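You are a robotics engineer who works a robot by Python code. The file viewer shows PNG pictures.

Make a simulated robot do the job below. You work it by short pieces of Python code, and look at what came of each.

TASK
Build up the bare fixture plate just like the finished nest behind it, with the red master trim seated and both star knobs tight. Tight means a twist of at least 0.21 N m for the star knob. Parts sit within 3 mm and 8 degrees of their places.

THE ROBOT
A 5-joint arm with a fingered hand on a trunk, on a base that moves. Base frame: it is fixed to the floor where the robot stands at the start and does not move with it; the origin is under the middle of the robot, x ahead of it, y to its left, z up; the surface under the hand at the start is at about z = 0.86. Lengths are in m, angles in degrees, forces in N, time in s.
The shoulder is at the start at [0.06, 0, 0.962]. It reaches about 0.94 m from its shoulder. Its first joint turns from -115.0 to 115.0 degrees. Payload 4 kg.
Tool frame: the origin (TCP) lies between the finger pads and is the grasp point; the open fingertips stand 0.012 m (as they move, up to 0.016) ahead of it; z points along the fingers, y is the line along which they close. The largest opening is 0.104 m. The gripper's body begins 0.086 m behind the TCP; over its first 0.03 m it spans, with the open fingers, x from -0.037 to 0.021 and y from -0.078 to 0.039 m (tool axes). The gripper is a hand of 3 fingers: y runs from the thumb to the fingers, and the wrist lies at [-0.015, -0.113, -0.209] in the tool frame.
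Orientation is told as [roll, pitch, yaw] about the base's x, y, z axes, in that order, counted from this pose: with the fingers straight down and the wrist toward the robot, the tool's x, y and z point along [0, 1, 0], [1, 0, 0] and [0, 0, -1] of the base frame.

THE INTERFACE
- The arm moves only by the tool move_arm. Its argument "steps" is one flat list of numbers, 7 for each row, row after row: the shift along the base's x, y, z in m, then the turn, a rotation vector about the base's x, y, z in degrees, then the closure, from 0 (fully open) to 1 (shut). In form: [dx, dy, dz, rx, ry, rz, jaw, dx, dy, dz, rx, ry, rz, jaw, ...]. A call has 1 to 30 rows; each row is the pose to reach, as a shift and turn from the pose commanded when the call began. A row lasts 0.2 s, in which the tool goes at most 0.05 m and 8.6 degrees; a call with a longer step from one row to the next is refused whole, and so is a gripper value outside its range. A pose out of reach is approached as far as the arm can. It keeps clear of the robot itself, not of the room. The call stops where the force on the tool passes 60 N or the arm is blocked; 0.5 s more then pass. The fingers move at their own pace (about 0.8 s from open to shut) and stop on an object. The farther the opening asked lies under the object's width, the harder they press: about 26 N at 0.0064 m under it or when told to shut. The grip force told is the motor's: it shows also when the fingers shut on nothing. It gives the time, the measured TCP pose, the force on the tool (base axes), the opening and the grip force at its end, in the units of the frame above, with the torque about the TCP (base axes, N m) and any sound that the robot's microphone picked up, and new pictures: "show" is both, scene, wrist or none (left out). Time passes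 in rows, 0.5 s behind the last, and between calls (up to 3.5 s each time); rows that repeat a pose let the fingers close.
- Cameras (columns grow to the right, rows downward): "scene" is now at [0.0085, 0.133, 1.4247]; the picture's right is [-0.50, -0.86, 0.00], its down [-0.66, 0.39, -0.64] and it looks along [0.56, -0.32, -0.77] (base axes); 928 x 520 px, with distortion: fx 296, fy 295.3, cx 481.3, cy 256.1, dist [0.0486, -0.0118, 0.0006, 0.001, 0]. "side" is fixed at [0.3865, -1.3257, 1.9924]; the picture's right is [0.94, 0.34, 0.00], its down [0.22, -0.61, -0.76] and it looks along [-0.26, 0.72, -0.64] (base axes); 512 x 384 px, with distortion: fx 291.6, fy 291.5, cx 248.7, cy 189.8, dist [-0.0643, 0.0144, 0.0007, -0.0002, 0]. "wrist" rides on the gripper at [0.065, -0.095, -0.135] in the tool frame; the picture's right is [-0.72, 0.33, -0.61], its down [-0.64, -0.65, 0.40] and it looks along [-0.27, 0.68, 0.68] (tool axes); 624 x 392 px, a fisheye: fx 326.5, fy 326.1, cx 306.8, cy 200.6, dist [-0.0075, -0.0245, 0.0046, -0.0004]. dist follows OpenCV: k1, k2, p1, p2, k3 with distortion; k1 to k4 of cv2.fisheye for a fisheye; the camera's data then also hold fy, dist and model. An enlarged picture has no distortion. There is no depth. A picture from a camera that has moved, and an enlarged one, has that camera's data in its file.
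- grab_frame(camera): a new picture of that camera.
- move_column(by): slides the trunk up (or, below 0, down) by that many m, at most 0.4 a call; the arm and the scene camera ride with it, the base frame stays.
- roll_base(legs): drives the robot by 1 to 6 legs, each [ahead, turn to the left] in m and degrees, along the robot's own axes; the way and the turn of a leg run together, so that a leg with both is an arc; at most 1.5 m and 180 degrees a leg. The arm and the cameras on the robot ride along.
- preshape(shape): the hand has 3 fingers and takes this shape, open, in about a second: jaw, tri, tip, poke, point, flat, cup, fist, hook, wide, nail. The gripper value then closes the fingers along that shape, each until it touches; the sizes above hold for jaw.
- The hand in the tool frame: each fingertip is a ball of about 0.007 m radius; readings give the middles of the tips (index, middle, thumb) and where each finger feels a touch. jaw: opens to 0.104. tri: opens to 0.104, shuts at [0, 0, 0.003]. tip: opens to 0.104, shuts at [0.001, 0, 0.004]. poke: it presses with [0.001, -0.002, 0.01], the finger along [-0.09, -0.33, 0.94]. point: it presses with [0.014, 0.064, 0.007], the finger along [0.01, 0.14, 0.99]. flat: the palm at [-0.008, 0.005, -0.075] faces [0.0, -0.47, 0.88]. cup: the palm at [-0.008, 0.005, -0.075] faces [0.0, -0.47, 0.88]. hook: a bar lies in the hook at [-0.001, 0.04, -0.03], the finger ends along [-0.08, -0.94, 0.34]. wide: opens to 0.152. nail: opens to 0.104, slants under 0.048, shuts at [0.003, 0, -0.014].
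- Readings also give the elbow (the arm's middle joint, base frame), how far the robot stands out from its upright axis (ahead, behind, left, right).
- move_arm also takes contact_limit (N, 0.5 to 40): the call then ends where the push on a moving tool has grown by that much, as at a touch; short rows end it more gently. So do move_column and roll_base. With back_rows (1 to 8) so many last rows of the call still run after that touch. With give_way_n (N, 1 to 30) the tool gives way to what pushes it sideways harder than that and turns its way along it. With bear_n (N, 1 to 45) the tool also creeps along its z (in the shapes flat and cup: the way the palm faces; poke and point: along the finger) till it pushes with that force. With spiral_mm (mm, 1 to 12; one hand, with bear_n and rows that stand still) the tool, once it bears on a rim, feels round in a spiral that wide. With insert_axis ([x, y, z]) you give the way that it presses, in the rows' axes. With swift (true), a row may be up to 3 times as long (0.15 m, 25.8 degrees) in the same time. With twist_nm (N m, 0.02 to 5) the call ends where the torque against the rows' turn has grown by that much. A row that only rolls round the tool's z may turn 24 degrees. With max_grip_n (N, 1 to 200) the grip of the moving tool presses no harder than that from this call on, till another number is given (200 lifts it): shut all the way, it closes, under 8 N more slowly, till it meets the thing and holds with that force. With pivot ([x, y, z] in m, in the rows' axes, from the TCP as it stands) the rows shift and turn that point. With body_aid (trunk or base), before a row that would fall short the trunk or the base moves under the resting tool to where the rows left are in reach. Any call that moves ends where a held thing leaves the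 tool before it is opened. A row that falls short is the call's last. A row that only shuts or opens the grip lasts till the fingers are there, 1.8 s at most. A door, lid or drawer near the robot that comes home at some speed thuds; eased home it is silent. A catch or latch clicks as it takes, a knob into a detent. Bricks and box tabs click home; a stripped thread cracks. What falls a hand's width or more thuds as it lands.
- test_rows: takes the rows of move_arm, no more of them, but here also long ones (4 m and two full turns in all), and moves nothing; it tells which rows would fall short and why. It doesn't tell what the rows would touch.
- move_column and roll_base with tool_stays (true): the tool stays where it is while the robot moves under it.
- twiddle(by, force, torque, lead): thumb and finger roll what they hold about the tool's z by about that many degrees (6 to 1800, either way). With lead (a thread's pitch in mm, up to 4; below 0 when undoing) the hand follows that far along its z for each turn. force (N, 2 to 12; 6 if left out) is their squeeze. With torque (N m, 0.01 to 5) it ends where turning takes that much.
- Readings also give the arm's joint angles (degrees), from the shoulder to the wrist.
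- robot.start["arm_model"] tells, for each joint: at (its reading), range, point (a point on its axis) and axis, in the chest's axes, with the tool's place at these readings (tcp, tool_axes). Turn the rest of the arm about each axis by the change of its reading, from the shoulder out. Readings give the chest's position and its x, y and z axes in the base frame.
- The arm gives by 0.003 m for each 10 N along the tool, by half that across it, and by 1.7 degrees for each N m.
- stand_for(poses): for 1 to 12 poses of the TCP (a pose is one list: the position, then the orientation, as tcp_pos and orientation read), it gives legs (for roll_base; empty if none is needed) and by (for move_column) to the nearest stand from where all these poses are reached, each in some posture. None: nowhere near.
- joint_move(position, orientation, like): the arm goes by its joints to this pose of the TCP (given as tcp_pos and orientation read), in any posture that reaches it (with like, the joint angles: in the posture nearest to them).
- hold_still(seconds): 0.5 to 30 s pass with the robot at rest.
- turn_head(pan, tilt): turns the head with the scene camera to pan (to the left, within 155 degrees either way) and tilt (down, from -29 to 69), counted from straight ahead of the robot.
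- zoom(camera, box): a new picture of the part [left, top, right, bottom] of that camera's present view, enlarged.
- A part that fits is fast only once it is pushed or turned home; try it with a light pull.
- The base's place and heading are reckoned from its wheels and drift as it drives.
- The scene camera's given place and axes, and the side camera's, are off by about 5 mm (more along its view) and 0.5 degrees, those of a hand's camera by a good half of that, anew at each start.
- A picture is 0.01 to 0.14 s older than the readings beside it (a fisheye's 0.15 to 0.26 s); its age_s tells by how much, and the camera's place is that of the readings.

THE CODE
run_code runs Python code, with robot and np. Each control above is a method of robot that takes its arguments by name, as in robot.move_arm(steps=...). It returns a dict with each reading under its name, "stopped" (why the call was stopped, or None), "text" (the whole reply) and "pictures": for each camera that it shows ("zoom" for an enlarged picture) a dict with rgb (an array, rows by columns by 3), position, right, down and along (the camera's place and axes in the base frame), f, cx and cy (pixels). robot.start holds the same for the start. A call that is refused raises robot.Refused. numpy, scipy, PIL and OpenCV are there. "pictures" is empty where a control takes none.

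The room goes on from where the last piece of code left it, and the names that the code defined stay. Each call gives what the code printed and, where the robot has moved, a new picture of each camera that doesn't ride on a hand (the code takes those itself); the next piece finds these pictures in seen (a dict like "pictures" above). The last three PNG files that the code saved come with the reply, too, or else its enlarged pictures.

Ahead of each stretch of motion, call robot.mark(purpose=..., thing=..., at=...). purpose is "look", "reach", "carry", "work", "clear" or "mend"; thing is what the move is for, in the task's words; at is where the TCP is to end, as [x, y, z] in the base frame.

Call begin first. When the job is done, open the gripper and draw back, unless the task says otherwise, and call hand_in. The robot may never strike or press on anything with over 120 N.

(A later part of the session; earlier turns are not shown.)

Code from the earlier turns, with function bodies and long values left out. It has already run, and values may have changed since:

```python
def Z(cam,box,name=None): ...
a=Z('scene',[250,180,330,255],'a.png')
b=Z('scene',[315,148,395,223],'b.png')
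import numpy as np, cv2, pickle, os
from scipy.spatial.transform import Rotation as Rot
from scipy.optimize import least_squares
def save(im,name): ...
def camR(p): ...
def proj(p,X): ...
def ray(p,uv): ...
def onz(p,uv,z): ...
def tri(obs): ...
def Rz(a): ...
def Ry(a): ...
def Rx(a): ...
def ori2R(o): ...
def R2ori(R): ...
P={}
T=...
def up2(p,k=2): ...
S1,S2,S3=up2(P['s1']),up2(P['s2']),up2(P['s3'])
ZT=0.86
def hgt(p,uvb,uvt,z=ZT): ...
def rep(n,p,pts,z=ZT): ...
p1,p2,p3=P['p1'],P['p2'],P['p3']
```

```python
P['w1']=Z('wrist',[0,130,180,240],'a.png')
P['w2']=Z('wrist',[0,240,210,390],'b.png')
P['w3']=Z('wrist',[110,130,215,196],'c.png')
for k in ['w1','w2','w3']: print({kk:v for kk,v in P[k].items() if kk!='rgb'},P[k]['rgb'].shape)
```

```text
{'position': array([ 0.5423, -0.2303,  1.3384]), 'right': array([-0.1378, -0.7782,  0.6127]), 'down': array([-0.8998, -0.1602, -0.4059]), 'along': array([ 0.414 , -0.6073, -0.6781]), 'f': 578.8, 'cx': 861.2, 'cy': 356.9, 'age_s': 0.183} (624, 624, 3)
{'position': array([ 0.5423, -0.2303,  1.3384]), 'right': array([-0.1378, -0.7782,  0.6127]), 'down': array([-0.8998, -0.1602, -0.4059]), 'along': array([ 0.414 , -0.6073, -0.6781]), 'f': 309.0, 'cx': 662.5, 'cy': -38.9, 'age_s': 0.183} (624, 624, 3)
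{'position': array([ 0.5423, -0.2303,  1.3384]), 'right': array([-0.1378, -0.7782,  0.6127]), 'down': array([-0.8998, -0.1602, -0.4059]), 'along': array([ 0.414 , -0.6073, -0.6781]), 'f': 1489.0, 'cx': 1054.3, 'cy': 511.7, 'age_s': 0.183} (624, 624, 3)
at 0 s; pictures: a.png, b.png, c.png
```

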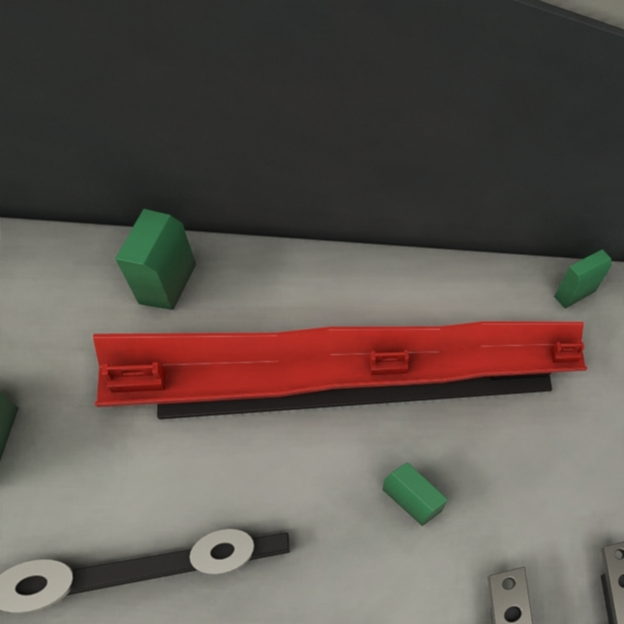

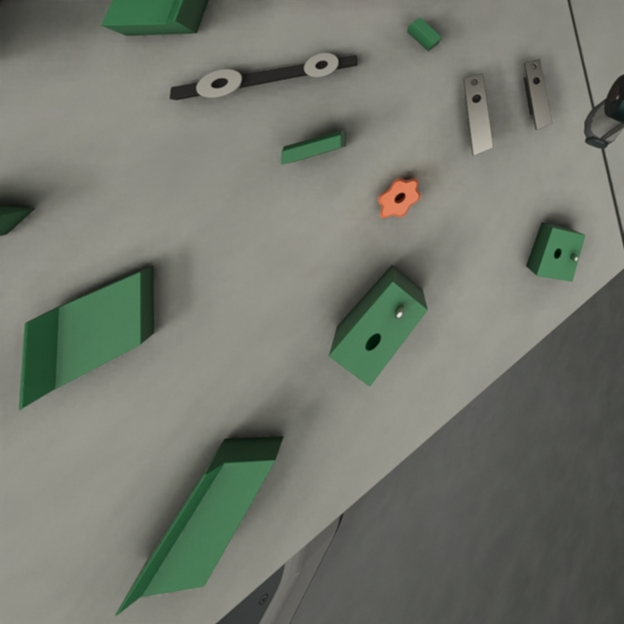

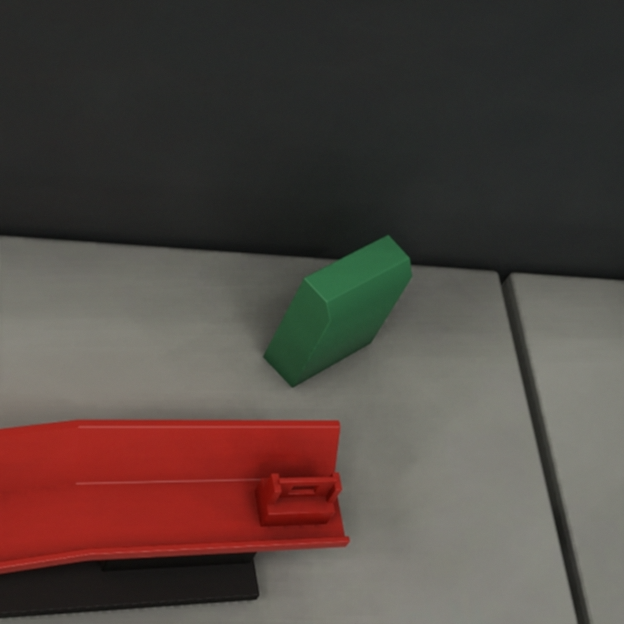

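```python
lib2=r'''
from scipy.ndimage import map_coordinates, gaussian_filter
def prism(prof,W):
    n=len(prof); V=np.array([[x,-W/2,z] for x,z in prof]+[[x,W/2,z] for x,z in prof])
    F=[list(range(n)),list(range(2*n-1,n-1,-1))]+[[(i+1)%n,i,i+n,(i+1)%n+n] for i in range(n)]
    return V,F
def guide(H,W=.034,T=.013,cw=.005,ch=.008): return prism([(-T/2,0),(T/2,0),(T/2,H-ch),(T/2-cw,H),(-T/2,H)],W)
def support(H,D=.034,L=.042,lw=.008,lh=.009,sl=0.): return prism([(-D/2,0),(D/2,0),(D/2,H+lh),(D/2-lw,H),(-D/2,H+sl)],L)
def boxm(D,L,H): return prism([(-D/2,0),(D/2,0),(D/2,H),(-D/2,H)],L)
def fnormal(V,f):
    p=V[f]; n=np.cross(p,np.roll(p,-1,0)).sum(0); return n/np.linalg.norm(n)
def edges_of(F):
    E={}
    for i,f in enumerate(F):
        for a,b in zip(f,f[1:]+f[:1]): E.setdefault((min(a,b),max(a,b)),[]).append(i)
    return E
def hidden(c,pts,V,F,skip=()):
    hid=np.zeros(len(pts),bool)
    for i,f in enumerate(F):
        if i in skip: continue
        n=fnormal(V,f); p=V[f]
        if n@(c-p[0])<=0: continue
        d=pts-c; den=d@n; t=((p[0]-c)@n)/np.where(abs(den)<1e-12,1e-12,den)
        ok=(t>0)&((1-t)*np.linalg.norm(d,axis=1)>3e-4)
        if not ok.any(): continue
        X=c+d*t[:,None]; e1=(p[1]-p[0]); e1=e1/np.linalg.norm(e1); e2=np.cross(n,e1)
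        poly=np.c_[(p-p[0])@e1,(p-p[0])@e2]; q=np.c_[(X-p[0])@e1,(X-p[0])@e2]
        ins=np.zeros(len(q),bool)
        for a,b in zip(poly,np.roll(poly,-1,0)):
            if abs(b[1]-a[1])<1e-12: continue
            ins^=((a[1]>q[:,1])!=(b[1]>q[:,1]))&(q[:,0]<(b[0]-a[0])*(q[:,1]-a[1])/(b[1]-a[1])+a[0])
        hid|=ok&ins
    return hid
def samples(p,V,F,step=4,occ=()):
    c=np.array(p['position']); out=[]
    fr=[fnormal(V,f)@(c-V[f[0]])>0 for f in F]
    h,w=p['rgb'].shape[:2]; Rc=camR(p)
    for (a,b),fs in edges_of(F).items():
        nf=sum(fr[i] for i in fs)
        if nf==0: continue
        if ((V[[a,b]]-c)@Rc[2]).min()<0.01: continue
        uv=proj(p,V[[a,b]]); L=np.linalg.norm(uv[1]-uv[0])
        if L<7: continue
        n=int(min(max(1,(L-5)//step),150)); t=(np.arange(n)+.5)/n*(1-5/L)+2.5/L
        X=V[a]+t[:,None]*(V[b]-V[a]); u=proj(p,X)
        ok=(u[:,0]>4)&(u[:,0]<w-5)&(u[:,1]>4)&(u[:,1]<h-5)&~hidden(c,X,V,F,fs)
        for Vo,Fo in occ: ok&=~hidden(c,X,Vo,Fo)
        for ti in t[ok]: out.append((a,b,ti,nf==1))
    return out
def fimg(p):
    if '_f' not in p: p['_f']=gaussian_filter(p['rgb'].astype(np.float32),(0.7,0.7,0))
    return p['_f']
def col(im,uv): return np.stack([map_coordinates(im[...,k],[uv[...,1],uv[...,0]],order=1,mode='nearest') for k in range(3)],-1)
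def isgreen(c): return (c[...,1]>1.25*c[...,0]+2)&(c[...,1]>1.08*c[...,2])
def isyellow(c): return (c[...,1]>1.5*c[...,2]+4)&(c[...,0]>0.9*c[...,1])&(c[...,0]<1.45*c[...,1])
def isred(c): return (c[...,0]>1.6*c[...,1]+5)&(c[...,0]>1.6*c[...,2])
def search(p,u,tn,k,test=None,thr=1.5):
    im=fimg(p); nr=np.c_[-tn[:,1],tn[:,0]]; s=np.arange(-k-1,k+1.01,.5)
    pr=sum(col(im,u[:,None]+s[None,:,None]*nr[:,None]+o*tn[:,None]) for o in(-1.5,0,1.5))/3
    g=np.linalg.norm(pr[:,2:]-pr[:,:-2],axis=2); s2=s[1:-1]
    sc=g[:,1:-1]*np.exp(-.5*(s2[1:-1]/(k*.8))**2)*((g[:,1:-1]>=g[:,2:])&(g[:,1:-1]>=g[:,:-2]))
    i=sc.argmax(1)+1; r=np.arange(len(u)); g0,g1,g2=g[r,i-1],g[r,i],g[r,i+1]
    off=s2[i]+.25*(g0-g2)/np.minimum(g0-2*g1+g2,-1e-6)
    ok=(g1>thr)&(sc.max(1)>0); q=u+off[:,None]*nr
    if test is not None: ok&=test(col(im,q+2*nr))|test(col(im,q-2*nr))
    return q,nr,ok,g1
def efit(model,x0,views,ks=(8,5,3,2),test=None,prior=None,occ=(),step=4,camf=None,thr=1.5,scale=None):
    x=np.array(x0,float)
    for k in ks:
        V,F=model(x); obs=[]
        for vi,p0 in enumerate(views):
            p=camf(x,vi) if camf else p0
            S=samples(p,V,F,step,occ)
            if not S: continue
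            a,b,t,sil=[np.array(z) for z in zip(*S)]
            X=V[a]+t[:,None]*(V[b]-V[a]); u=proj(p,X); tn=proj(p,X+1e-3*(V[b]-V[a]))-u; tn/=np.linalg.norm(tn,axis=1)[:,None]
            q,nr,ok,g=search(p0,u,tn,k,test,thr)
            obs.append((vi,a[ok],b[ok],t[ok],q[ok],nr[ok],np.minimum(g[ok]/6,1)*p0.get('wt',1)))
        def res(x):
            V,_=model(x); r=[]
            for vi,a,b,t,q,nr,w in obs:
                p=camf(x,vi) if camf else views[vi]
                r.append(((proj(p,V[a]+t[:,None]*(V[b]-V[a]))-q)*nr).sum(1)*w)
            if prior is not None: r.append(np.atleast_1d(prior(x)))
            return np.concatenate(r)
        so=least_squares(res,x,loss='cauchy' if k<=5 else 'soft_l1',f_scale=max(.4,k/5),x_scale='jac',max_nfev=40); x=so.x
    r=res(x); 
    try: sd=np.sqrt(np.diag(np.linalg.inv(so.jac.T@so.jac)))*.5
    except Exception: sd=None
    return x,dict(n=[len(o[1]) for o in obs],med=float(np.median(abs(r))),inl=float((abs(r)<.8).mean()),sd=sd)
def place(M,pos,yaw=0,R=None):
    V,F=M; R=Rz(yaw) if R is None else R
    return V@R.T+np.array(pos),F
def draw(p,Ms,k=1,crop=None,colr=(255,0,255),pts=None):
    im=p['rgb']; im=cv2.resize(im,None,fx=k,fy=k,interpolation=cv2.INTER_CUBIC) if k!=1 else im.copy()
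    im=np.ascontiguousarray(im)
    for V,F in Ms:
        S=samples(p,V,F,3)
        if not S: continue
        a,b,t,_=[np.array(z) for z in zip(*S)]
        for u in (proj(p,V[a]+t[:,None]*(V[b]-V[a]))+.5)*k-.5: 
            if k==1: im[int(round(u[1])),int(round(u[0]))]=colr
            else: cv2.circle(im,(int(round(u[0])),int(round(u[1]))),1,colr,-1)
    if pts is not None:
        for u in (proj(p,pts)+.5)*k-.5:
            if abs(u).max()<1e4: cv2.drawMarker(im,(int(round(u[0])),int(round(u[1]))),(0,255,255),cv2.MARKER_CROSS,7,1)
    if crop is not None: im=im[crop[1]*k:crop[3]*k,crop[0]*k:crop[2]*k]
    return im
'''
open('lib2.py','w').write(lib2); exec(lib2)
def cfit(model,x0,corr,prior=None):
    def res(x):
        V,_=model(x); r=[(proj(p,V[i])[0]-uv) for p,i,uv in corr]
        if prior is not None: r.append(np.atleast_1d(prior(x)))
        return np.concatenate(r)
    so=least_squares(res,x0,x_scale='jac'); return so.x,np.abs(so.fun).max()
gm=lambda x: place(guide(x[3]/1e3,x[4]/1e3,x[5]/1e3,x[6]/1e3,x[7]/1e3),[x[0]/1e3,x[1]/1e3,ZT],x[2])
G0={'G1':([555,45,135,53,34,13,4,7],p1),'G2':([535,-37,-20.7,34,34,13,4,7],p1),'G3':([553,-191,11.4,52,34,13,4,7],p1),'G4':([660,-255,138,38,34,13,4,7],p2)}
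Ms=[];GF={}
for n,(x0,p) in G0.items():
    x,i=efit(gm,x0,[p],test=isgreen,prior=lambda x:(x[4:]-[34,13,4,7])*.2); print(n,x.round(1),i); Ms.append(gm(x)); GF[n]=x
save(draw(p1,Ms,2,(100,0,780,480)),'a.png'); save(draw(p2,Ms,2,(400,250,700,518)),'b.png')
```

```text
G1 [555.3  45.4 132.7  52.9  34.   13.6   8.9   1.7] {'n': [134], 'med': 0.20612443596306468, 'inl': 0.9057971014492754, 'sd': array([0.1446, 0.0687, 0.2157, 0.449 , 0.1667, 0.2235, 0.3818, 0.4539])}
G2 [535.4 -36.8 -20.1  31.5  34.5  13.3   2.9   7. ] {'n': [105], 'med': 0.08415437697734215, 'inl': 1.0, 'sd': array([0.9969, 0.365 , 0.2192, 0.0908, 0.1021, 2.1162, 2.117 , 2.5011])}
G3 [ 552.2 -190.    12.3   52.2   34.8   13.2    2.9    5.3] {'n': [122], 'med': 0.09678780644331919, 'inl': 0.9444444444444444, 'sd': array([0.1217, 0.0794, 0.2272, 0.1102, 0.1554, 0.1572, 0.1773, 1.0653])}
G4 [ 654.6 -251.   137.    41.9   37.     0.    -0.     6.8] {'n': [126], 'med': 0.0693556271321435, 'inl': 0.9538461538461539, 'sd': array([0.0811, 0.0683, 0.2593, 0.0979, 0.1624, 0.1363, 0.1926, 0.1371])}
at 0 s; pictures: a.png, b.png
```

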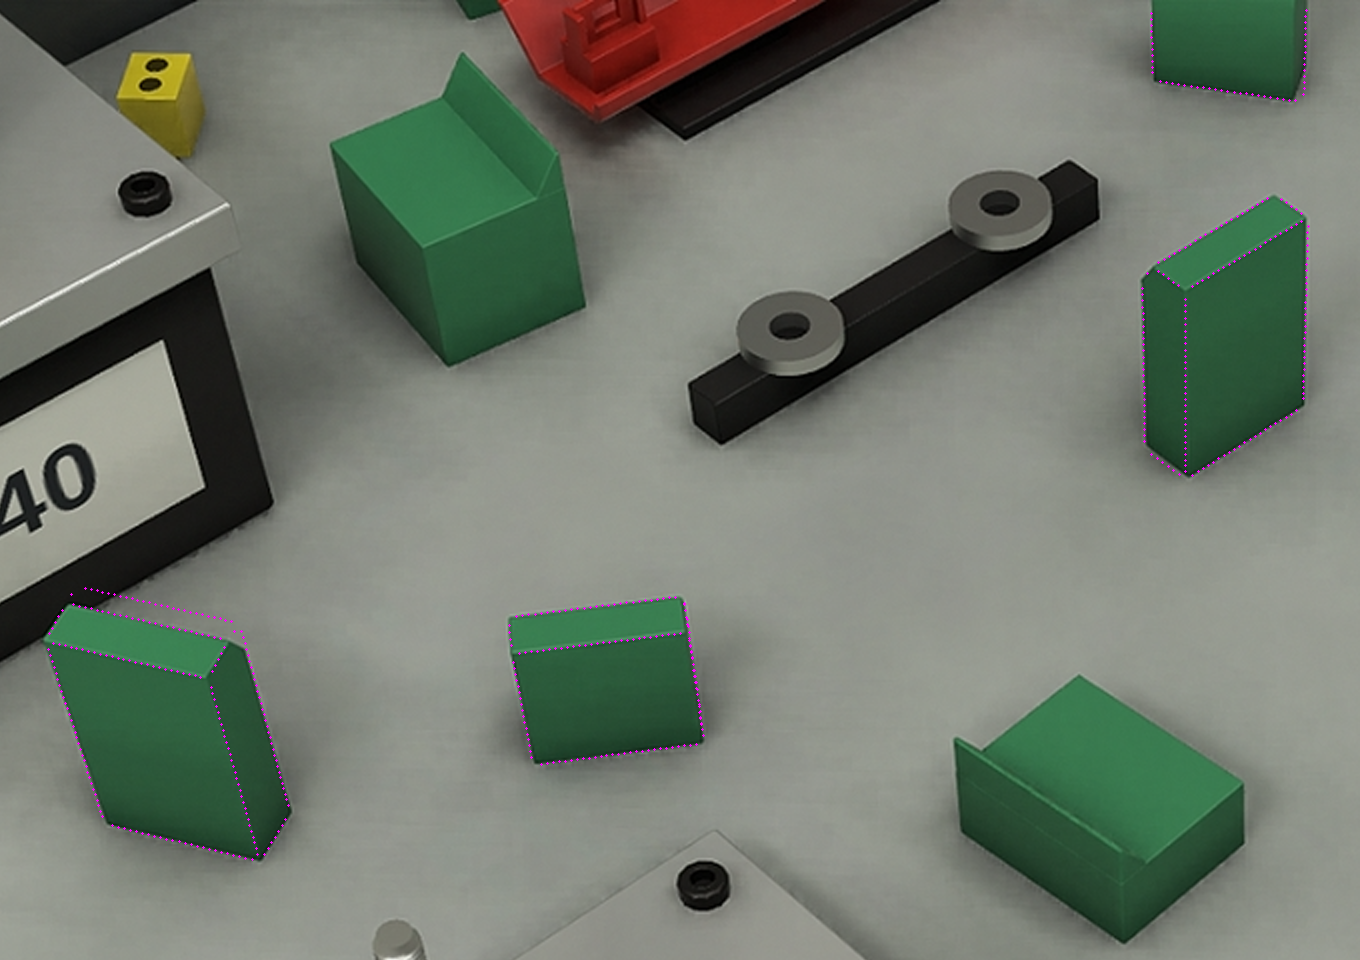

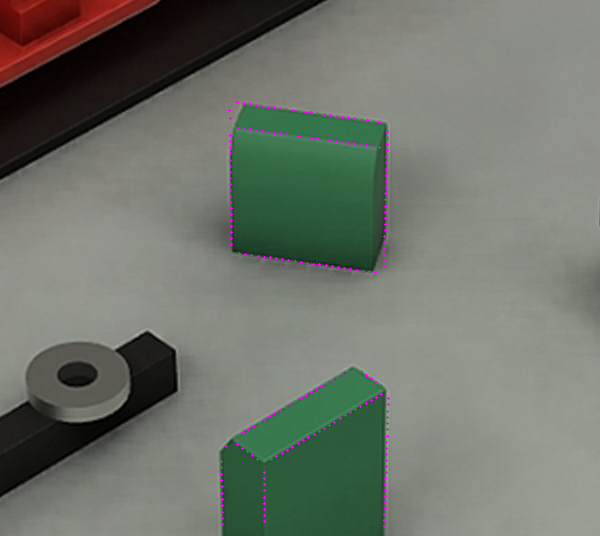

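```python
pr=lambda x:(x[4:]-[34.3,13.2,3.5,7])*np.array([.3,1,.5,.3])
G0={'G1':([555.3,45.4,-47.3,51,34,13,3.5,7],p1),'G2':([535.4,-36.8,-20.1,31.5,34,13,3.5,7],p1),'G3':([552.2,-190,12.3,52,34,13,3.5,7],p1),'G4':([660,-255,137,35,34,13,3.5,7],p2)}
for n,(x0,p) in G0.items():
    x,i=efit(gm,x0,[p],test=isgreen,prior=pr,ks=(4,3,2,2)); print(n,x.round(1),i['med'],i['inl']); GF[n]=x
# G5,G6 from corners
x,e=cfit(gm,[785,-105,-90,48,34,13,3.5,7],[(p2,0,(172,344)),(p2,4,(130,213)),(p2,3,(149,209))][1:]+[(p2,9,(150,247))][:0],prior=lambda x:np.r_[pr(x),(x[:4]-[785,-105,-90,48])*.05])
Z5=Z('scene',[405,150,445,190]); Z6=Z('scene',[460,122,500,162])
print(Z5['f'])
def crop(p,box,k):
    q=dict(p); q.pop('_f',None); l,t,r,b=box; q['rgb']=p['rgb'][t:b,l:r]; q['cx']=p['cx']-l; q['cy']=p['cy']-t
    return up2(q,k) if k!=1 else q
c5=crop(Z5,(330,130,600,450),2); c6=crop(Z6,(330,100,600,420),2)
save(np.hstack([c5['rgb'],c6['rgb']]),'a.png')
save(draw(p1,[gm(GF[n]) for n in GF],2,(100,0,780,480)),'b.png')
```

```text
G1 [555.3  45.4 -47.3  51.1  34.   13.7   3.3   6. ] 0.1762574362368808 0.8905109489051095
G2 [535.4 -36.8 -20.1  31.5  34.5  13.3   2.9   7. ] 0.08337447919059128 1.0
G3 [ 552.2 -190.    12.3   52.2   34.8   13.2    2.9    5.6] 0.0968326302900098 0.9444444444444444
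G4 [ 660.5 -254.7  136.6   32.2   34.2   13.7    4.1    2.5] 0.12387707789082777 0.9357798165137615
3854.5
at 0 s; pictures: a.png, b.png
```

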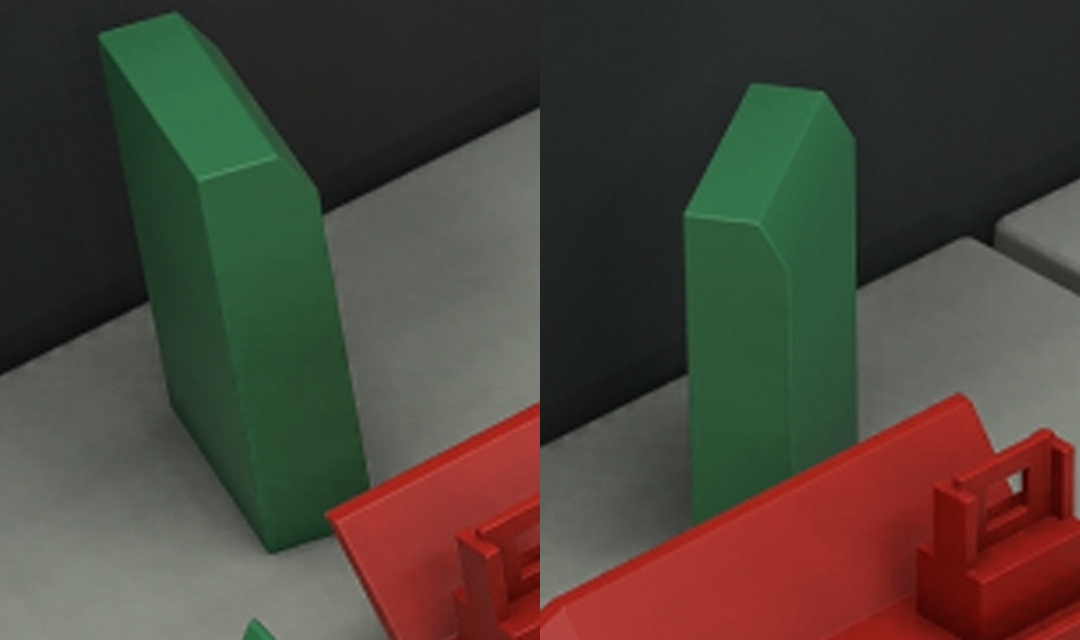

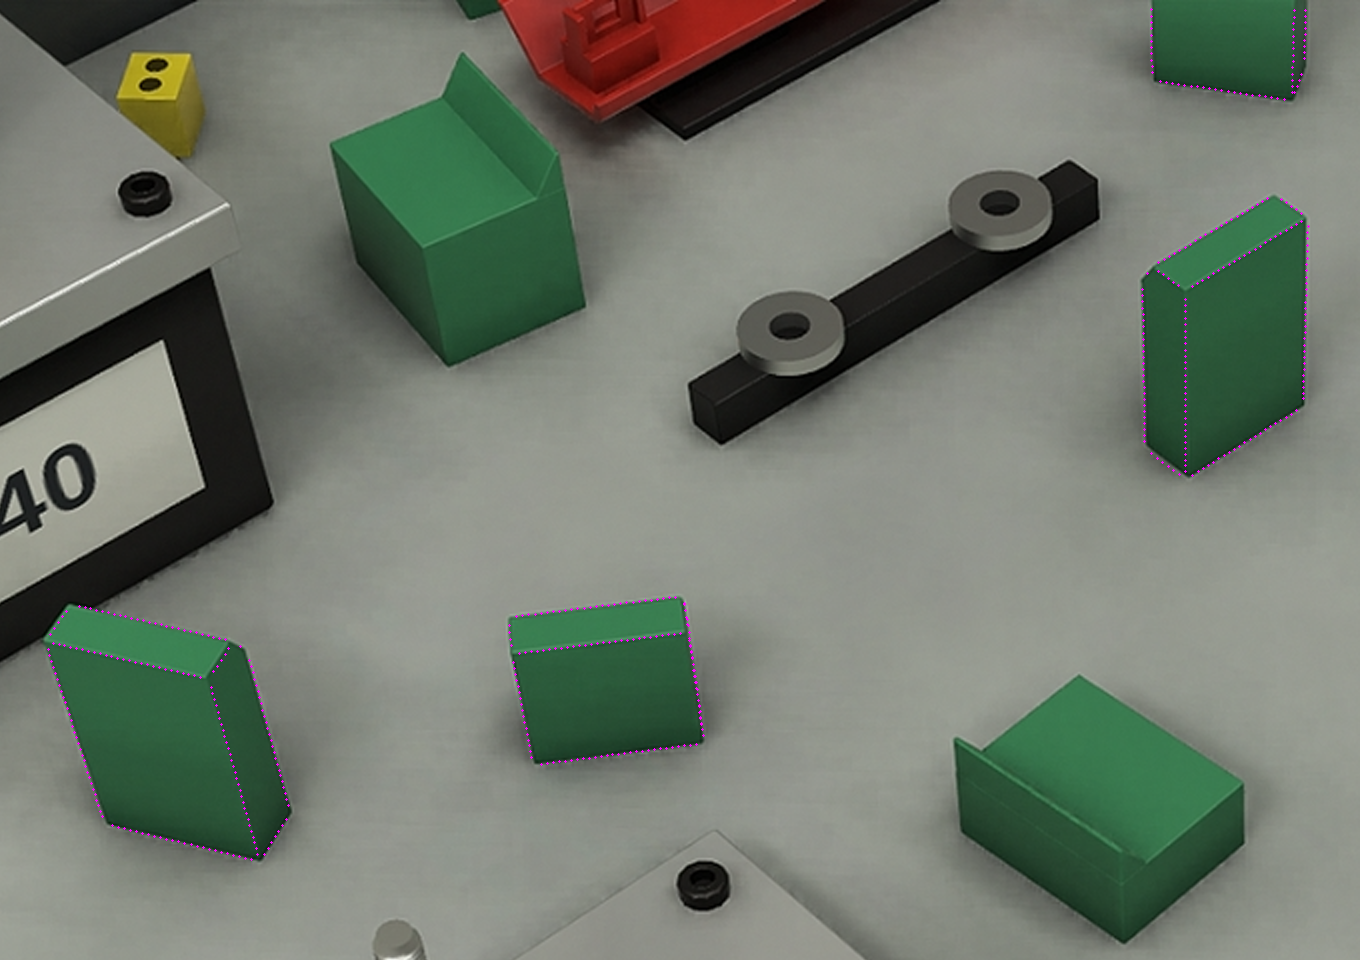

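```python
x,e=cfit(gm,[785,-105,-90,48,34,13,3.5,7],[(c5,0,(272,552)),(c5,5,(171,404)),(c5,4,(200,182)),(c5,3,(277,157)),(c5,2,(319,191)),(c5,9,(100,35)),(c5,8,(178,12))],prior=pr); print(x.round(1),e)
x,i=efit(gm,x,[Z5],test=isgreen,prior=pr,ks=(4,3,2,2)); print('G5',x.round(1),i['med'],i['inl']); GF['G5']=x
W3=P['w3']
x,e=cfit(gm,[850,-350,-120,52,34,13,3.5,7],[(c6,4,(686-540,213)),(c6,3,(761-540,223)),(c6,2,(790-540,272)),(c6,9,(751-540,84)),(c6,8,(825-540,92)),(c6,7,(855-540,139)),(W3,0,(264,357)),(W3,1,(293,386)),(W3,6,(371,342)),(W3,4,(305,279)),(W3,9,(388,236))],prior=pr); print(x.round(1),e); GF['G6']=x
sm=lambda x: place(support(x[3]/1e3,x[4]/1e3,x[5]/1e3,x[6]/1e3,x[7]/1e3),[x[0]/1e3,x[1]/1e3,ZT],x[2])
SF={}
for n,x0 in {'S1':[677,-66,-82,33,34,42,7,10],'S2':[460,-108,108,17,34,42,7,10]}.items():
    x,i=efit(sm,x0,[p1],test=isgreen,prior=lambda x:(x[4:]-[34,42,7,10])*.2,ks=(10,6,4,3,2,2)); print(n,x.round(1),i['med'],i['inl']); SF[n]=x
save(draw(p1,[sm(SF[n]) for n in SF],2,(240,0,780,480)),'a.png')
# pins: tips
pl1,pl2=P['pl1'],P['pl2']
ZP=ZT+.012
tips1=dict(eL1=(344,245),eL2=(369,283),sL1=(453,195),sL2=(513,151),fL1=(498,241),fL2=(544,206),bL1=(522,69),bL2=(565,39),yL=(590,111),sM1=(649,55),sM2=(703,16))
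tips2=dict(bL1=(77,437),bL2=(123,404),yL=(150,482),sM1=(214,422),sM2=(273,379),yR=(346,341),bR1=(275,300),bR2=(316,271),sR1=(403,286),sR2=(456,248),fR1=(454,326),fR2=(494,296),eR1=(517,180),eR2=(548,208),rR=(324,163))
C=np.vstack([onz(pl1,[(335,498),(139,176)],ZP),onz(pl2,[(722,241),(474,25)],ZP)])
ctr=C.mean(0); v=(C[0]+C[1]-C[2]-C[3]); yawp=np.degrees(np.arctan2(v[1],v[0]))-90
print(ctr,yawp,((C-ctr)@Rz(yawp)*1e3).round(1))
for p,T in((pl1,tips1),(pl2,tips2)):
    for k,uv in T.items(): print(k,((onz(p,uv,ZP+.008)[0]-ctr)@Rz(yawp)*1e3).round(1)[:2])
print('studs',((np.vstack([onz(pl1,(428,101),ZP),onz(pl2,(358,209),ZP)])-ctr)@Rz(yawp)*1e3).round(1))
print('screws',((np.vstack([onz(pl1,[(181,172),(348,440)],ZP+.004),onz(pl2,[(467,49),(678,234)],ZP+.004)])-ctr)@Rz(yawp)*1e3).round(1))
print(hgt(pl1,(428,101),(369,13),ZP),hgt(pl2,(358,209),(323,75),ZP))
```

```text
[ 788.1 -113.4  -92.6   51.7   34.1   13.5    4.1    5.6] 4.434430205624722
G5 [ 789.5 -113.7  -92.8   51.    34.5   14.1    4.2    6. ] 0.2920208642249609 0.7235772357723578
[ 835.5 -336.5 -134.1   58.5   33.9   13.7    3.4    5.9] 10.897350077256078
S1 [679.6 -66.3 -85.   33.6  34.7  44.4   6.9   9.5] 0.19793067970910108 0.9760479041916168
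S2 [ 460.1 -107.8  108.1   17.9   35.1   44.2    6.4    8.3] 0.06653273906210738 0.9651162790697675
[0.3779 0.1108 0.872 ] 13.183091039825129 [[ -74.3  171.1    0. ]
 [  74.3  170.2    0. ]
 [ -74.6 -170.1    0. ]
 [  74.6 -171.2    0. ]]
eL1 [ -4.5 129.2]
eL2 [-22.6 129.4]
sL1 [-13.6  93. ]
sL2 [-13.3  69.2]
fL1 [-39.2  90.4]
fL2 [-38.9  72.2]
bL1 [13.3 49.7]
bL2 [13.3 31.5]
yL [-18.5  40.9]
sM1 [-13.7  12.6]
sM2 [-13.6 -11.4]
bL1 [13.1 49.7]
bL2 [13.5 31.5]
yL [-18.5  40.9]
sM1 [-14.   12.6]
sM2 [-13.7 -11.8]
yR [-18.6 -39.5]
bR1 [ 13.  -31.2]
bR2 [ 13.2 -49.4]
sR1 [-13.8 -68.4]
sR2 [-13.7 -92.8]
fR1 [-39.9 -71.2]
fR2 [-39.7 -89.6]
eR1 [  -4.9 -129.2]
eR2 [ -23.  -129.2]
rR [ 52.  -80.8]
studs [[ 30.7  80.9   0. ]
 [ 31.  -79.9   0. ]]
screws [[  62.5  158.3    4. ]
 [ -62.9  159.3    4. ]
 [  63.1 -158.9    4. ]
 [ -63.  -158.4    4. ]]
0.06236787421465617 0.07831698708217238
at 0 s; pictures: a.png
```

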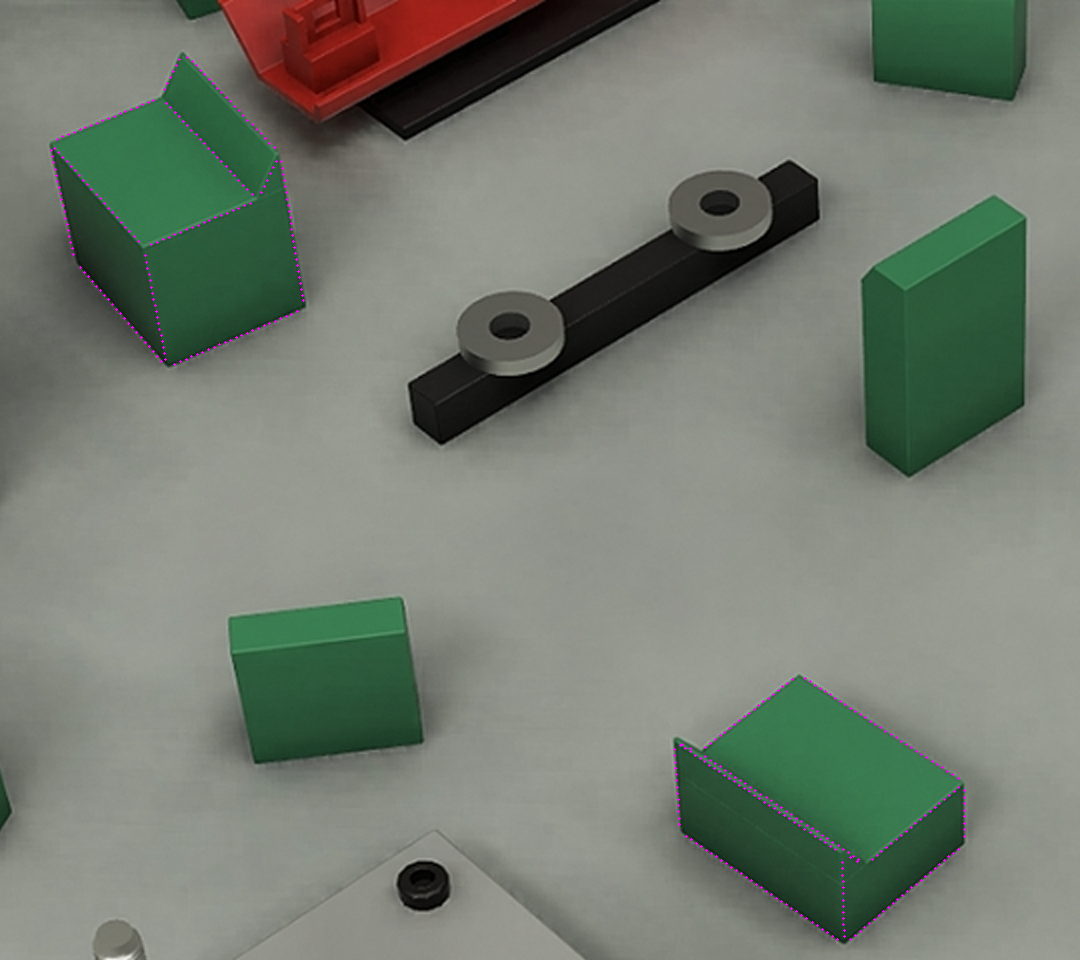

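```python
N0=Z('scene',[235,150,420,285]); Na,Nb=a,b
print(N0['f'],N0['cx'],N0['cy'])
N1=Z('scene',[238,185,340,280]); N2=Z('scene',[315,148,415,225])
pm=lambda x: place(boxm(.1488,.3413,.012),[x[0]/1e3,x[1]/1e3,x[3]/1e3-.012],x[2])
x,e=cfit(pm,[660,180,13,940],[(Nb,3,(818,329)),(Nb,2,(606,156)),(Na,6,(134,352)),(p1,3,(216,102))]); print(x,e)
xN,i=efit(pm,x,[N1,N2],ks=(6,4,2,2)); print(xN,i)
def npl(M,u,v,yaw,z=0): return place(M,np.array([xN[0],xN[1],xN[3]])/1e3+Rz(xN[2])@np.array([u,v,z])/1e3,xN[2]+yaw)
slots={'eL':(-13.6,129.2,-90,32),'eR':(-13.6,-129.2,90,48),'fL':(-39.4,80.5,0,32),'fR':(-39.4,-80.5,0,48),'bL':(13.2,40.3,180,50),'bR':(13.2,-40.3,180,52)}
Ms=[pm(xN)]+[npl(guide(s[3]/1e3,.0343,.0135,.004,.006),*s[:3]) for s in slots.values()]
Ms+=[npl(support(h,.0348,.0443,.007,.009),-13.6,v,0) for h,v in((.018,80.5),(.026,0),(.034,-80.5))]
save(draw(Na,Ms,2,(200,60,928,500)),'a.png'); save(draw(Nb,Ms,2,(0,50,720,500)),'b.png')
```

```text
1141.0 1044.5 406.9
[663.2832 175.4693  13.4275 939.8168] 2.0223198623147027
[659.6467 175.6746  13.6785 942.9423] {'n': [353, 243], 'med': 0.3138724209570566, 'inl': 0.6493288590604027, 'sd': array([0.1599, 0.0556, 0.0139, 0.1319])}
at 0 s; pictures: a.png, b.png
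```

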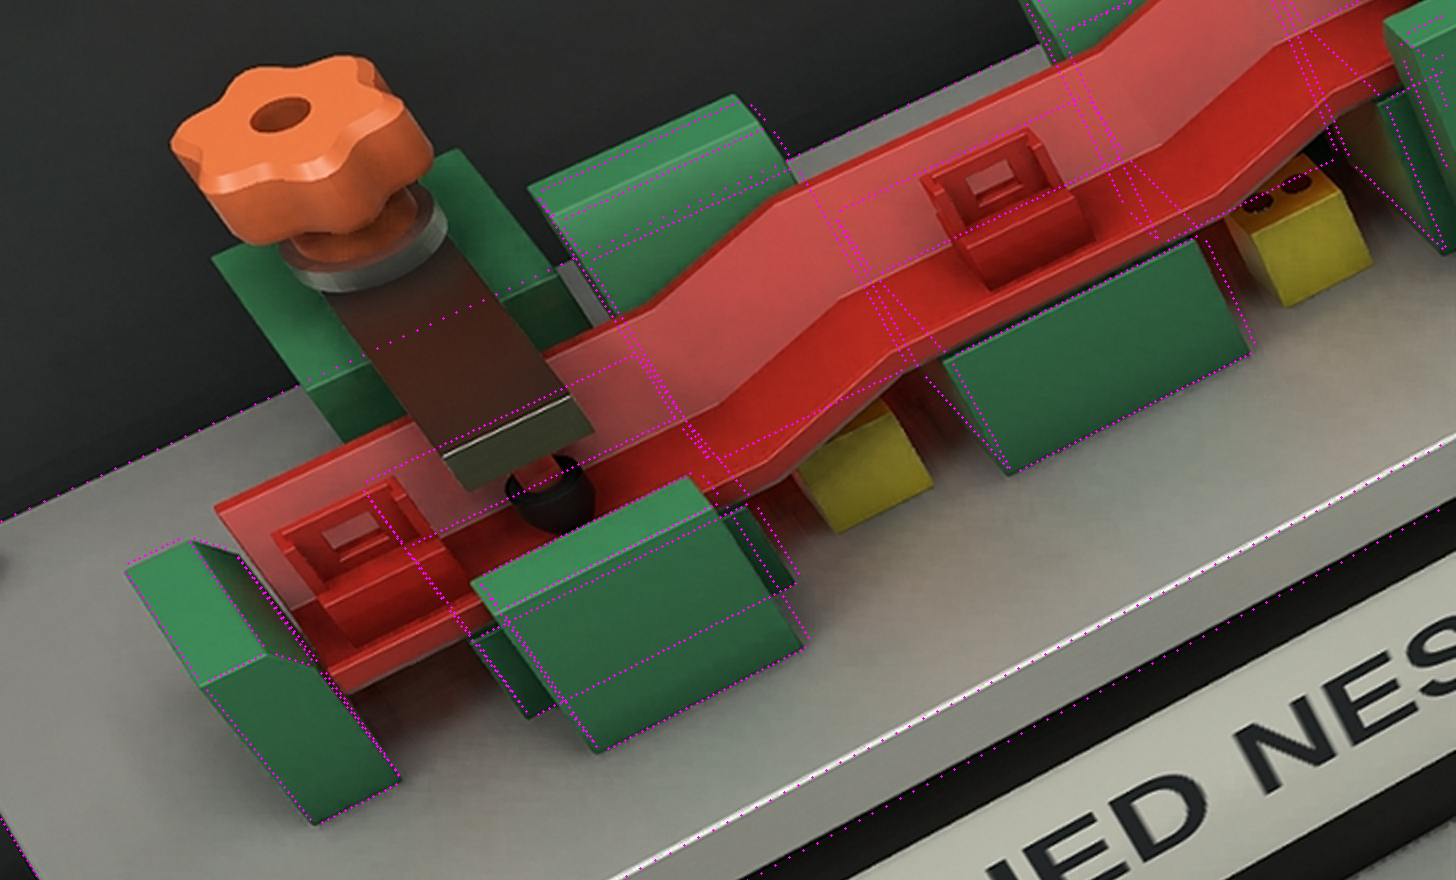

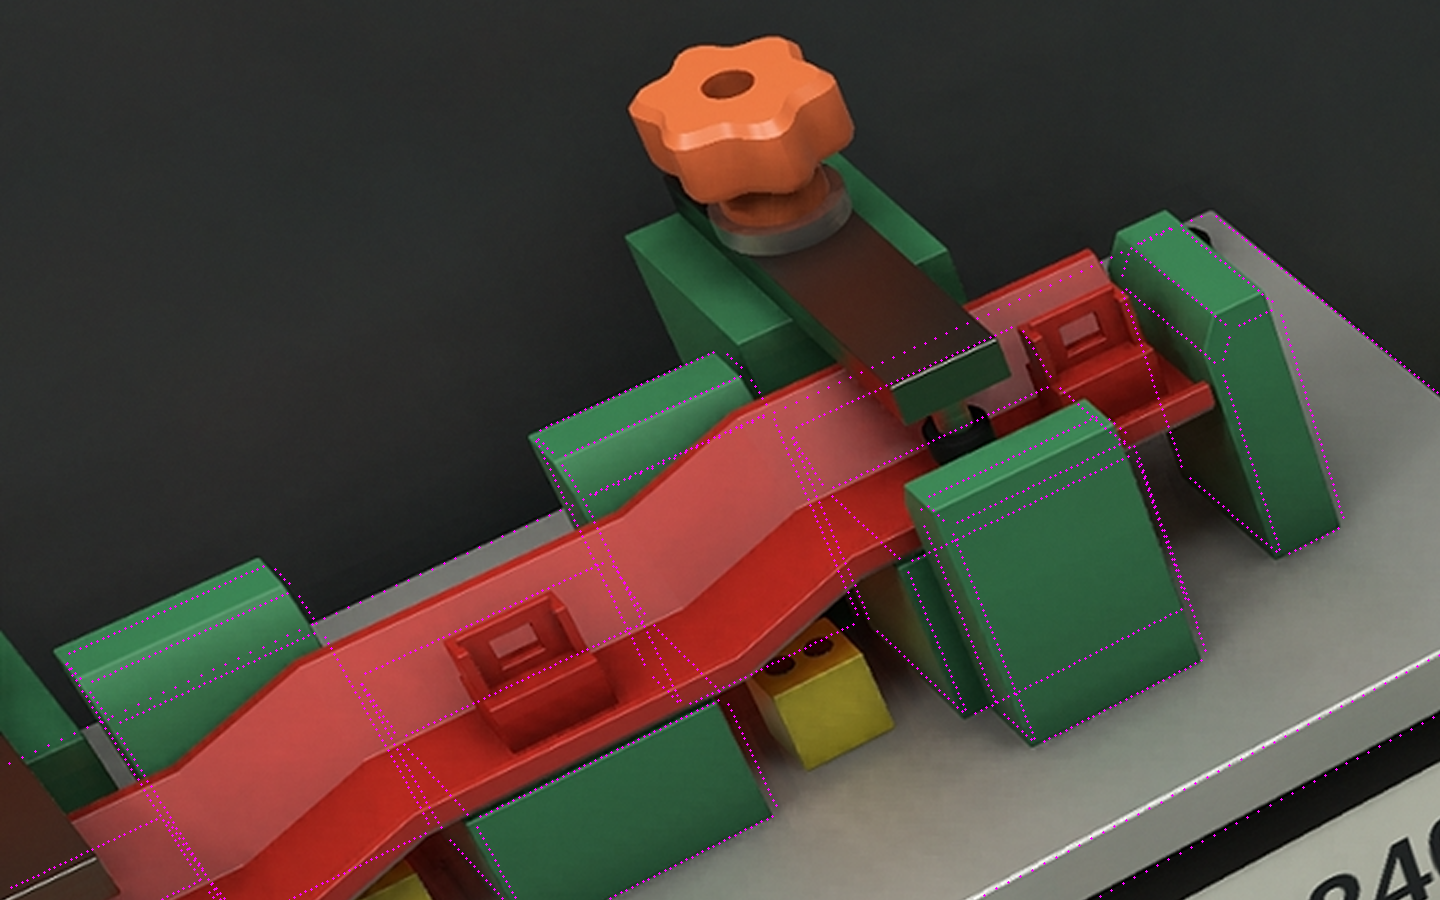

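```python
RS=up2(Z('side',[200,60,400,310]));save(RS['rgb'],'a.png')
UL=Z('scene',[300,350,600,520],'b.png')
UR=Z('scene',[540,170,740,330],'c.png')
print(robot.start['text'])
```

```text
time_s: 0.0
tcp_pos: [0.5843, -0.3371, 1.2033]
orientation: [0.1, 0.0, -34.3]
wrist_force: [-0.1, -0.1, 0.2]
ft_torque: [0.0, 0.0, 0.03]
gripper_width: 0.1034
grasp_force: 0.0
shape: jaw
fingertips: [[0.0061, 0.058, 0.0041], [-0.0117, 0.0591, 0.0032], [0.0001, -0.0594, 0.0017]]
joint angles: [34.1, 28.9, 0.0, 38.4, 0.0, 75.7, 0.2]
elbow: [0.2203, -0.1082, 1.2425]
trunk travel left (down, up): [-0.475, 0.515]
robot x, y, heading: [-0.0012, 0.0013, 0.0]
stands out: [0.647, 0.286, 0.326, 0.396]
chest position: [-0.0001, -0.0006, 0.9615]
chest axes: [[1.0, 0.0, 0.0], [0.0, 1.0, 0.0], [0.0, 0.0, 1.0]]
head pan, tilt: [-30.2, 50.1]
at 0 s; pictures: a.png, b.png, c.png
```

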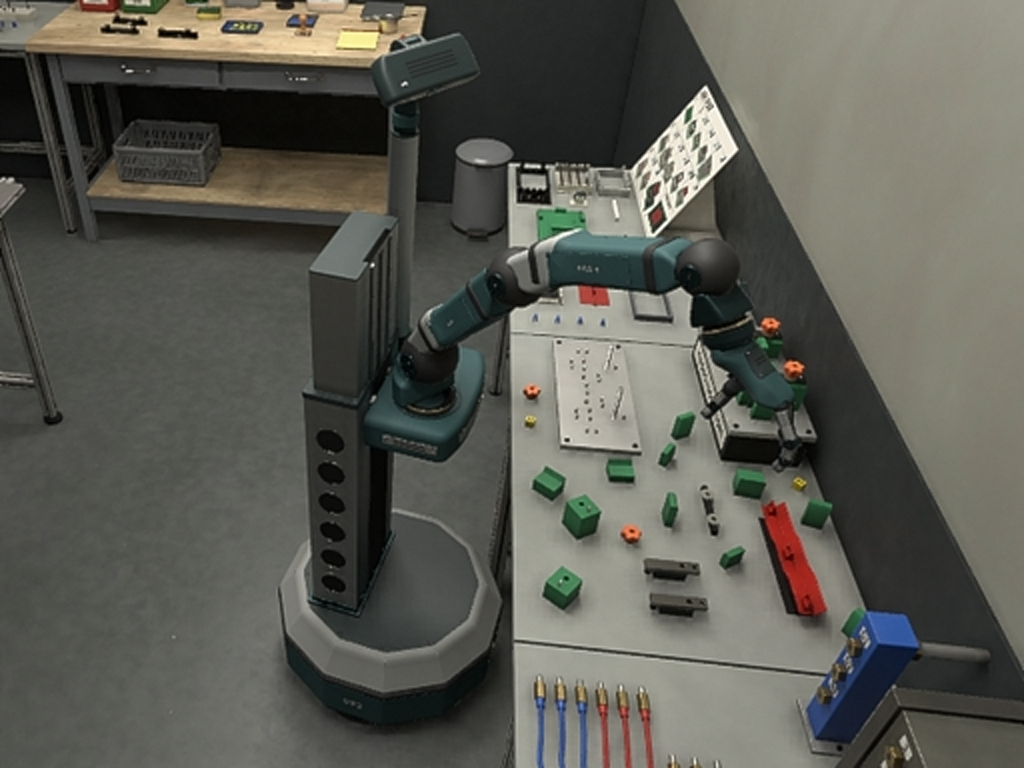

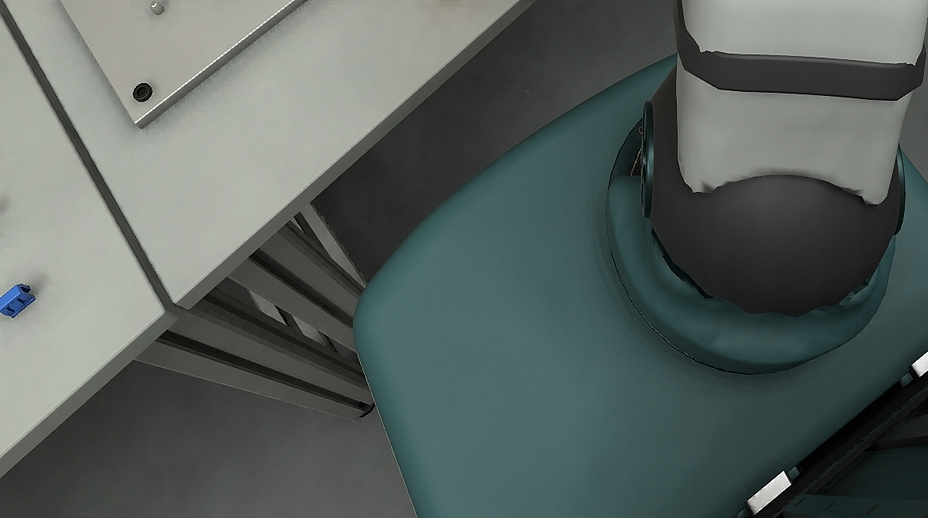

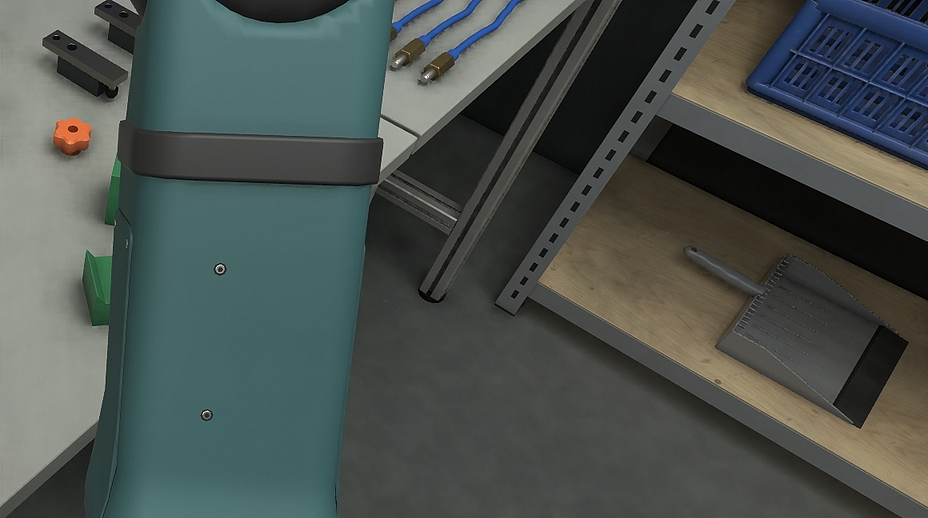

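```python
lib3=r'''
AM=robot.start['arm_model']
JI=[0,1,3,5,6]
Q0=np.array(AM['at'])[JI]; JP=np.array(AM['point'])[JI]; JA=np.array(AM['axis'])[JI]; JA/=np.linalg.norm(JA,axis=1)[:,None]
QR=np.array(AM['range'])[JI]
TCP0=np.array(AM['tcp']); TA0=np.array(AM['tool_axes']).T
u_,s_,v_=np.linalg.svd(TA0); TA0=u_@v_
def rodr(a,th):
    K=np.array([[0,-a[2],a[1]],[a[2],0,-a[0]],[-a[1],a[0],0]]); return np.eye(3)+np.sin(th)*K+(1-np.cos(th))*K@K
def fk(q,allp=False):
    R=np.eye(3); t=np.zeros(3); pts=[]
    for i in range(5):
        pts.append(R@JP[i]+t)
        Ri=rodr(JA[i],np.radians(q[i]-Q0[i])); t=R@(JP[i]-Ri@JP[i])+t; R=R@Ri
    if allp: return R@TCP0+t,R@TA0,np.array(pts)
    return R@TCP0+t,R@TA0
def rv(R): return Rot.from_matrix(R).as_rotvec(degrees=True)
'''
open('lib3.py','w').write(lib3); exec(lib3)
print(fk(Q0)); print(fk([0,28.93,38.42,75.65,0],True)); print('roll axis in tool',TA0.T@JA[4],'wrist in tool',TA0.T@(JP[3]-TCP0))
TY=13.2
tf=lambda X:(np.atleast_2d(X)@Rz(TY))
print('foot left table',tf(onz(UL,[(362,417),(374,409)],0)))
print('foot far right',tf(onz(UR,[(419,293),(432,303),(445,294)],0)),'shelf',tf(onz(UR,[(495,303),(514,316)],0)))
print('junction R',tf(onz(UR,[(418,136)],.86)),'junction L',tf(onz(UL,[(170,308)],.86)))
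# legs: vertical edges through table-frame u = foot
sc=robot.start['pictures']['scene']; sd=robot.start['pictures']['side']
def plane(p,uvs):
    d=ray(p,uvs); n=np.cross(d[0],d[1]); return n/np.linalg.norm(n),p['position']
def hline(pl):
    A=[];b=[]
    for n,c in pl:
        nt=tf(n)[0]; A.append([nt[0],nt[2]]); b.append(n@c-nt[1]*(-0.2))
    return np.linalg.lstsq(np.array(A),np.array(b),rcond=None)[0]
WB=Z('side',[330,40,512,330]); WS=Z('scene',[200,30,540,200]); WW=Z('wrist',[20,0,300,100])
save(WB['rgb'],'a.png');save(WS['rgb'],'b.png');save(WW['rgb'],'c.png')
print('platform',onz(RS,[(472,352),(484,372),(452,437),(438,446),(366,424)],.86))
print('platform',onz(UL,[(356,310),(420,222),(530,130),(675,55),(418,516)],.85))
p0,R0_=fk(Q0)
for sgn in(1,-1):
    rows=[]
    for q1 in np.arange(30,-113,-8) if sgn<0 else np.arange(40,113,6):
        p,R=fk([q1,*Q0[1:]]); rows+=[*(p-p0),*rv(R@R0_.T),0]
    print(sgn,robot.test_rows(steps=[float(v) for v in rows])['text'])
```

```text
(array([ 0.5844, -0.3371,  0.2409]), array([[ 0.5634,  0.8262,  0.0013],
       [ 0.8262, -0.5634,  0.0017],
       [ 0.0021,  0.0001, -1.    ]]))
(array([0.6832, 0.0151, 0.2409]), array([[ 0.    ,  1.    ,  0.0001],
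       [ 1.    , -0.    ,  0.    ],
       [ 0.    ,  0.0001, -1.    ]]), array([[ 0.06  ,  0.    , -0.0999],
       [ 0.06  ,  0.    ,  0.0001],
       [ 0.2568,  0.    ,  0.279 ],
       [ 0.5697, -0.    ,  0.4501],
       [ 0.6118,  0.    ,  0.3942]]))
roll axis in tool [-0.      0.6018  0.7987] wrist in tool [-0.0151 -0.1135 -0.2092]
foot left table [[0.2543 0.2559 0.    ]
 [0.2506 0.2406 0.    ]]
foot far right [[ 0.2811 -1.3023  0.    ]
 [ 0.2516 -1.298   0.    ]
 [ 0.2458 -1.3361 -0.    ]] shelf [[ 0.1697 -1.3846  0.    ]
 [ 0.1303 -1.3811  0.    ]]
junction R [[ 0.2268 -0.5992  0.86  ]] junction L [[0.2287 0.224  0.86  ]]
platform [[ 0.1147  0.1738  0.86  ]
 [ 0.1552  0.1146  0.86  ]
 [ 0.1444 -0.1034  0.86  ]
 [ 0.126  -0.1369  0.86  ]
 [-0.0232 -0.1243  0.86  ]]
platform [[ 0.1246  0.1888  0.85  ]
 [ 0.1453  0.1426  0.85  ]
 [ 0.1569  0.0668  0.85  ]
 [ 0.1503 -0.0314  0.85  ]
 [ 0.0338  0.1948  0.85  ]]
1 every row is in reach
fingertips at the last pose, as now bent (base frame): [[-0.176, -0.639, 1.2], [-0.192, -0.634, 1.199], [-0.137, -0.529, 1.201]]
-1 would fall short: row 18 (row 18: the arm would meet the robot's body; short by 0.029 m and 3.0 degrees; no clear posture reaches the last pose from here; with body_aid the robot looks for a place from which the rows are in reach)
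fingertips at the last pose, as now bent (base frame): [[-0.148, 0.649, 1.2], [-0.132, 0.655, 1.199], [-0.11, 0.538, 1.201]]
at 0 s; pictures: scene, side, a.png, b.png, c.png
```

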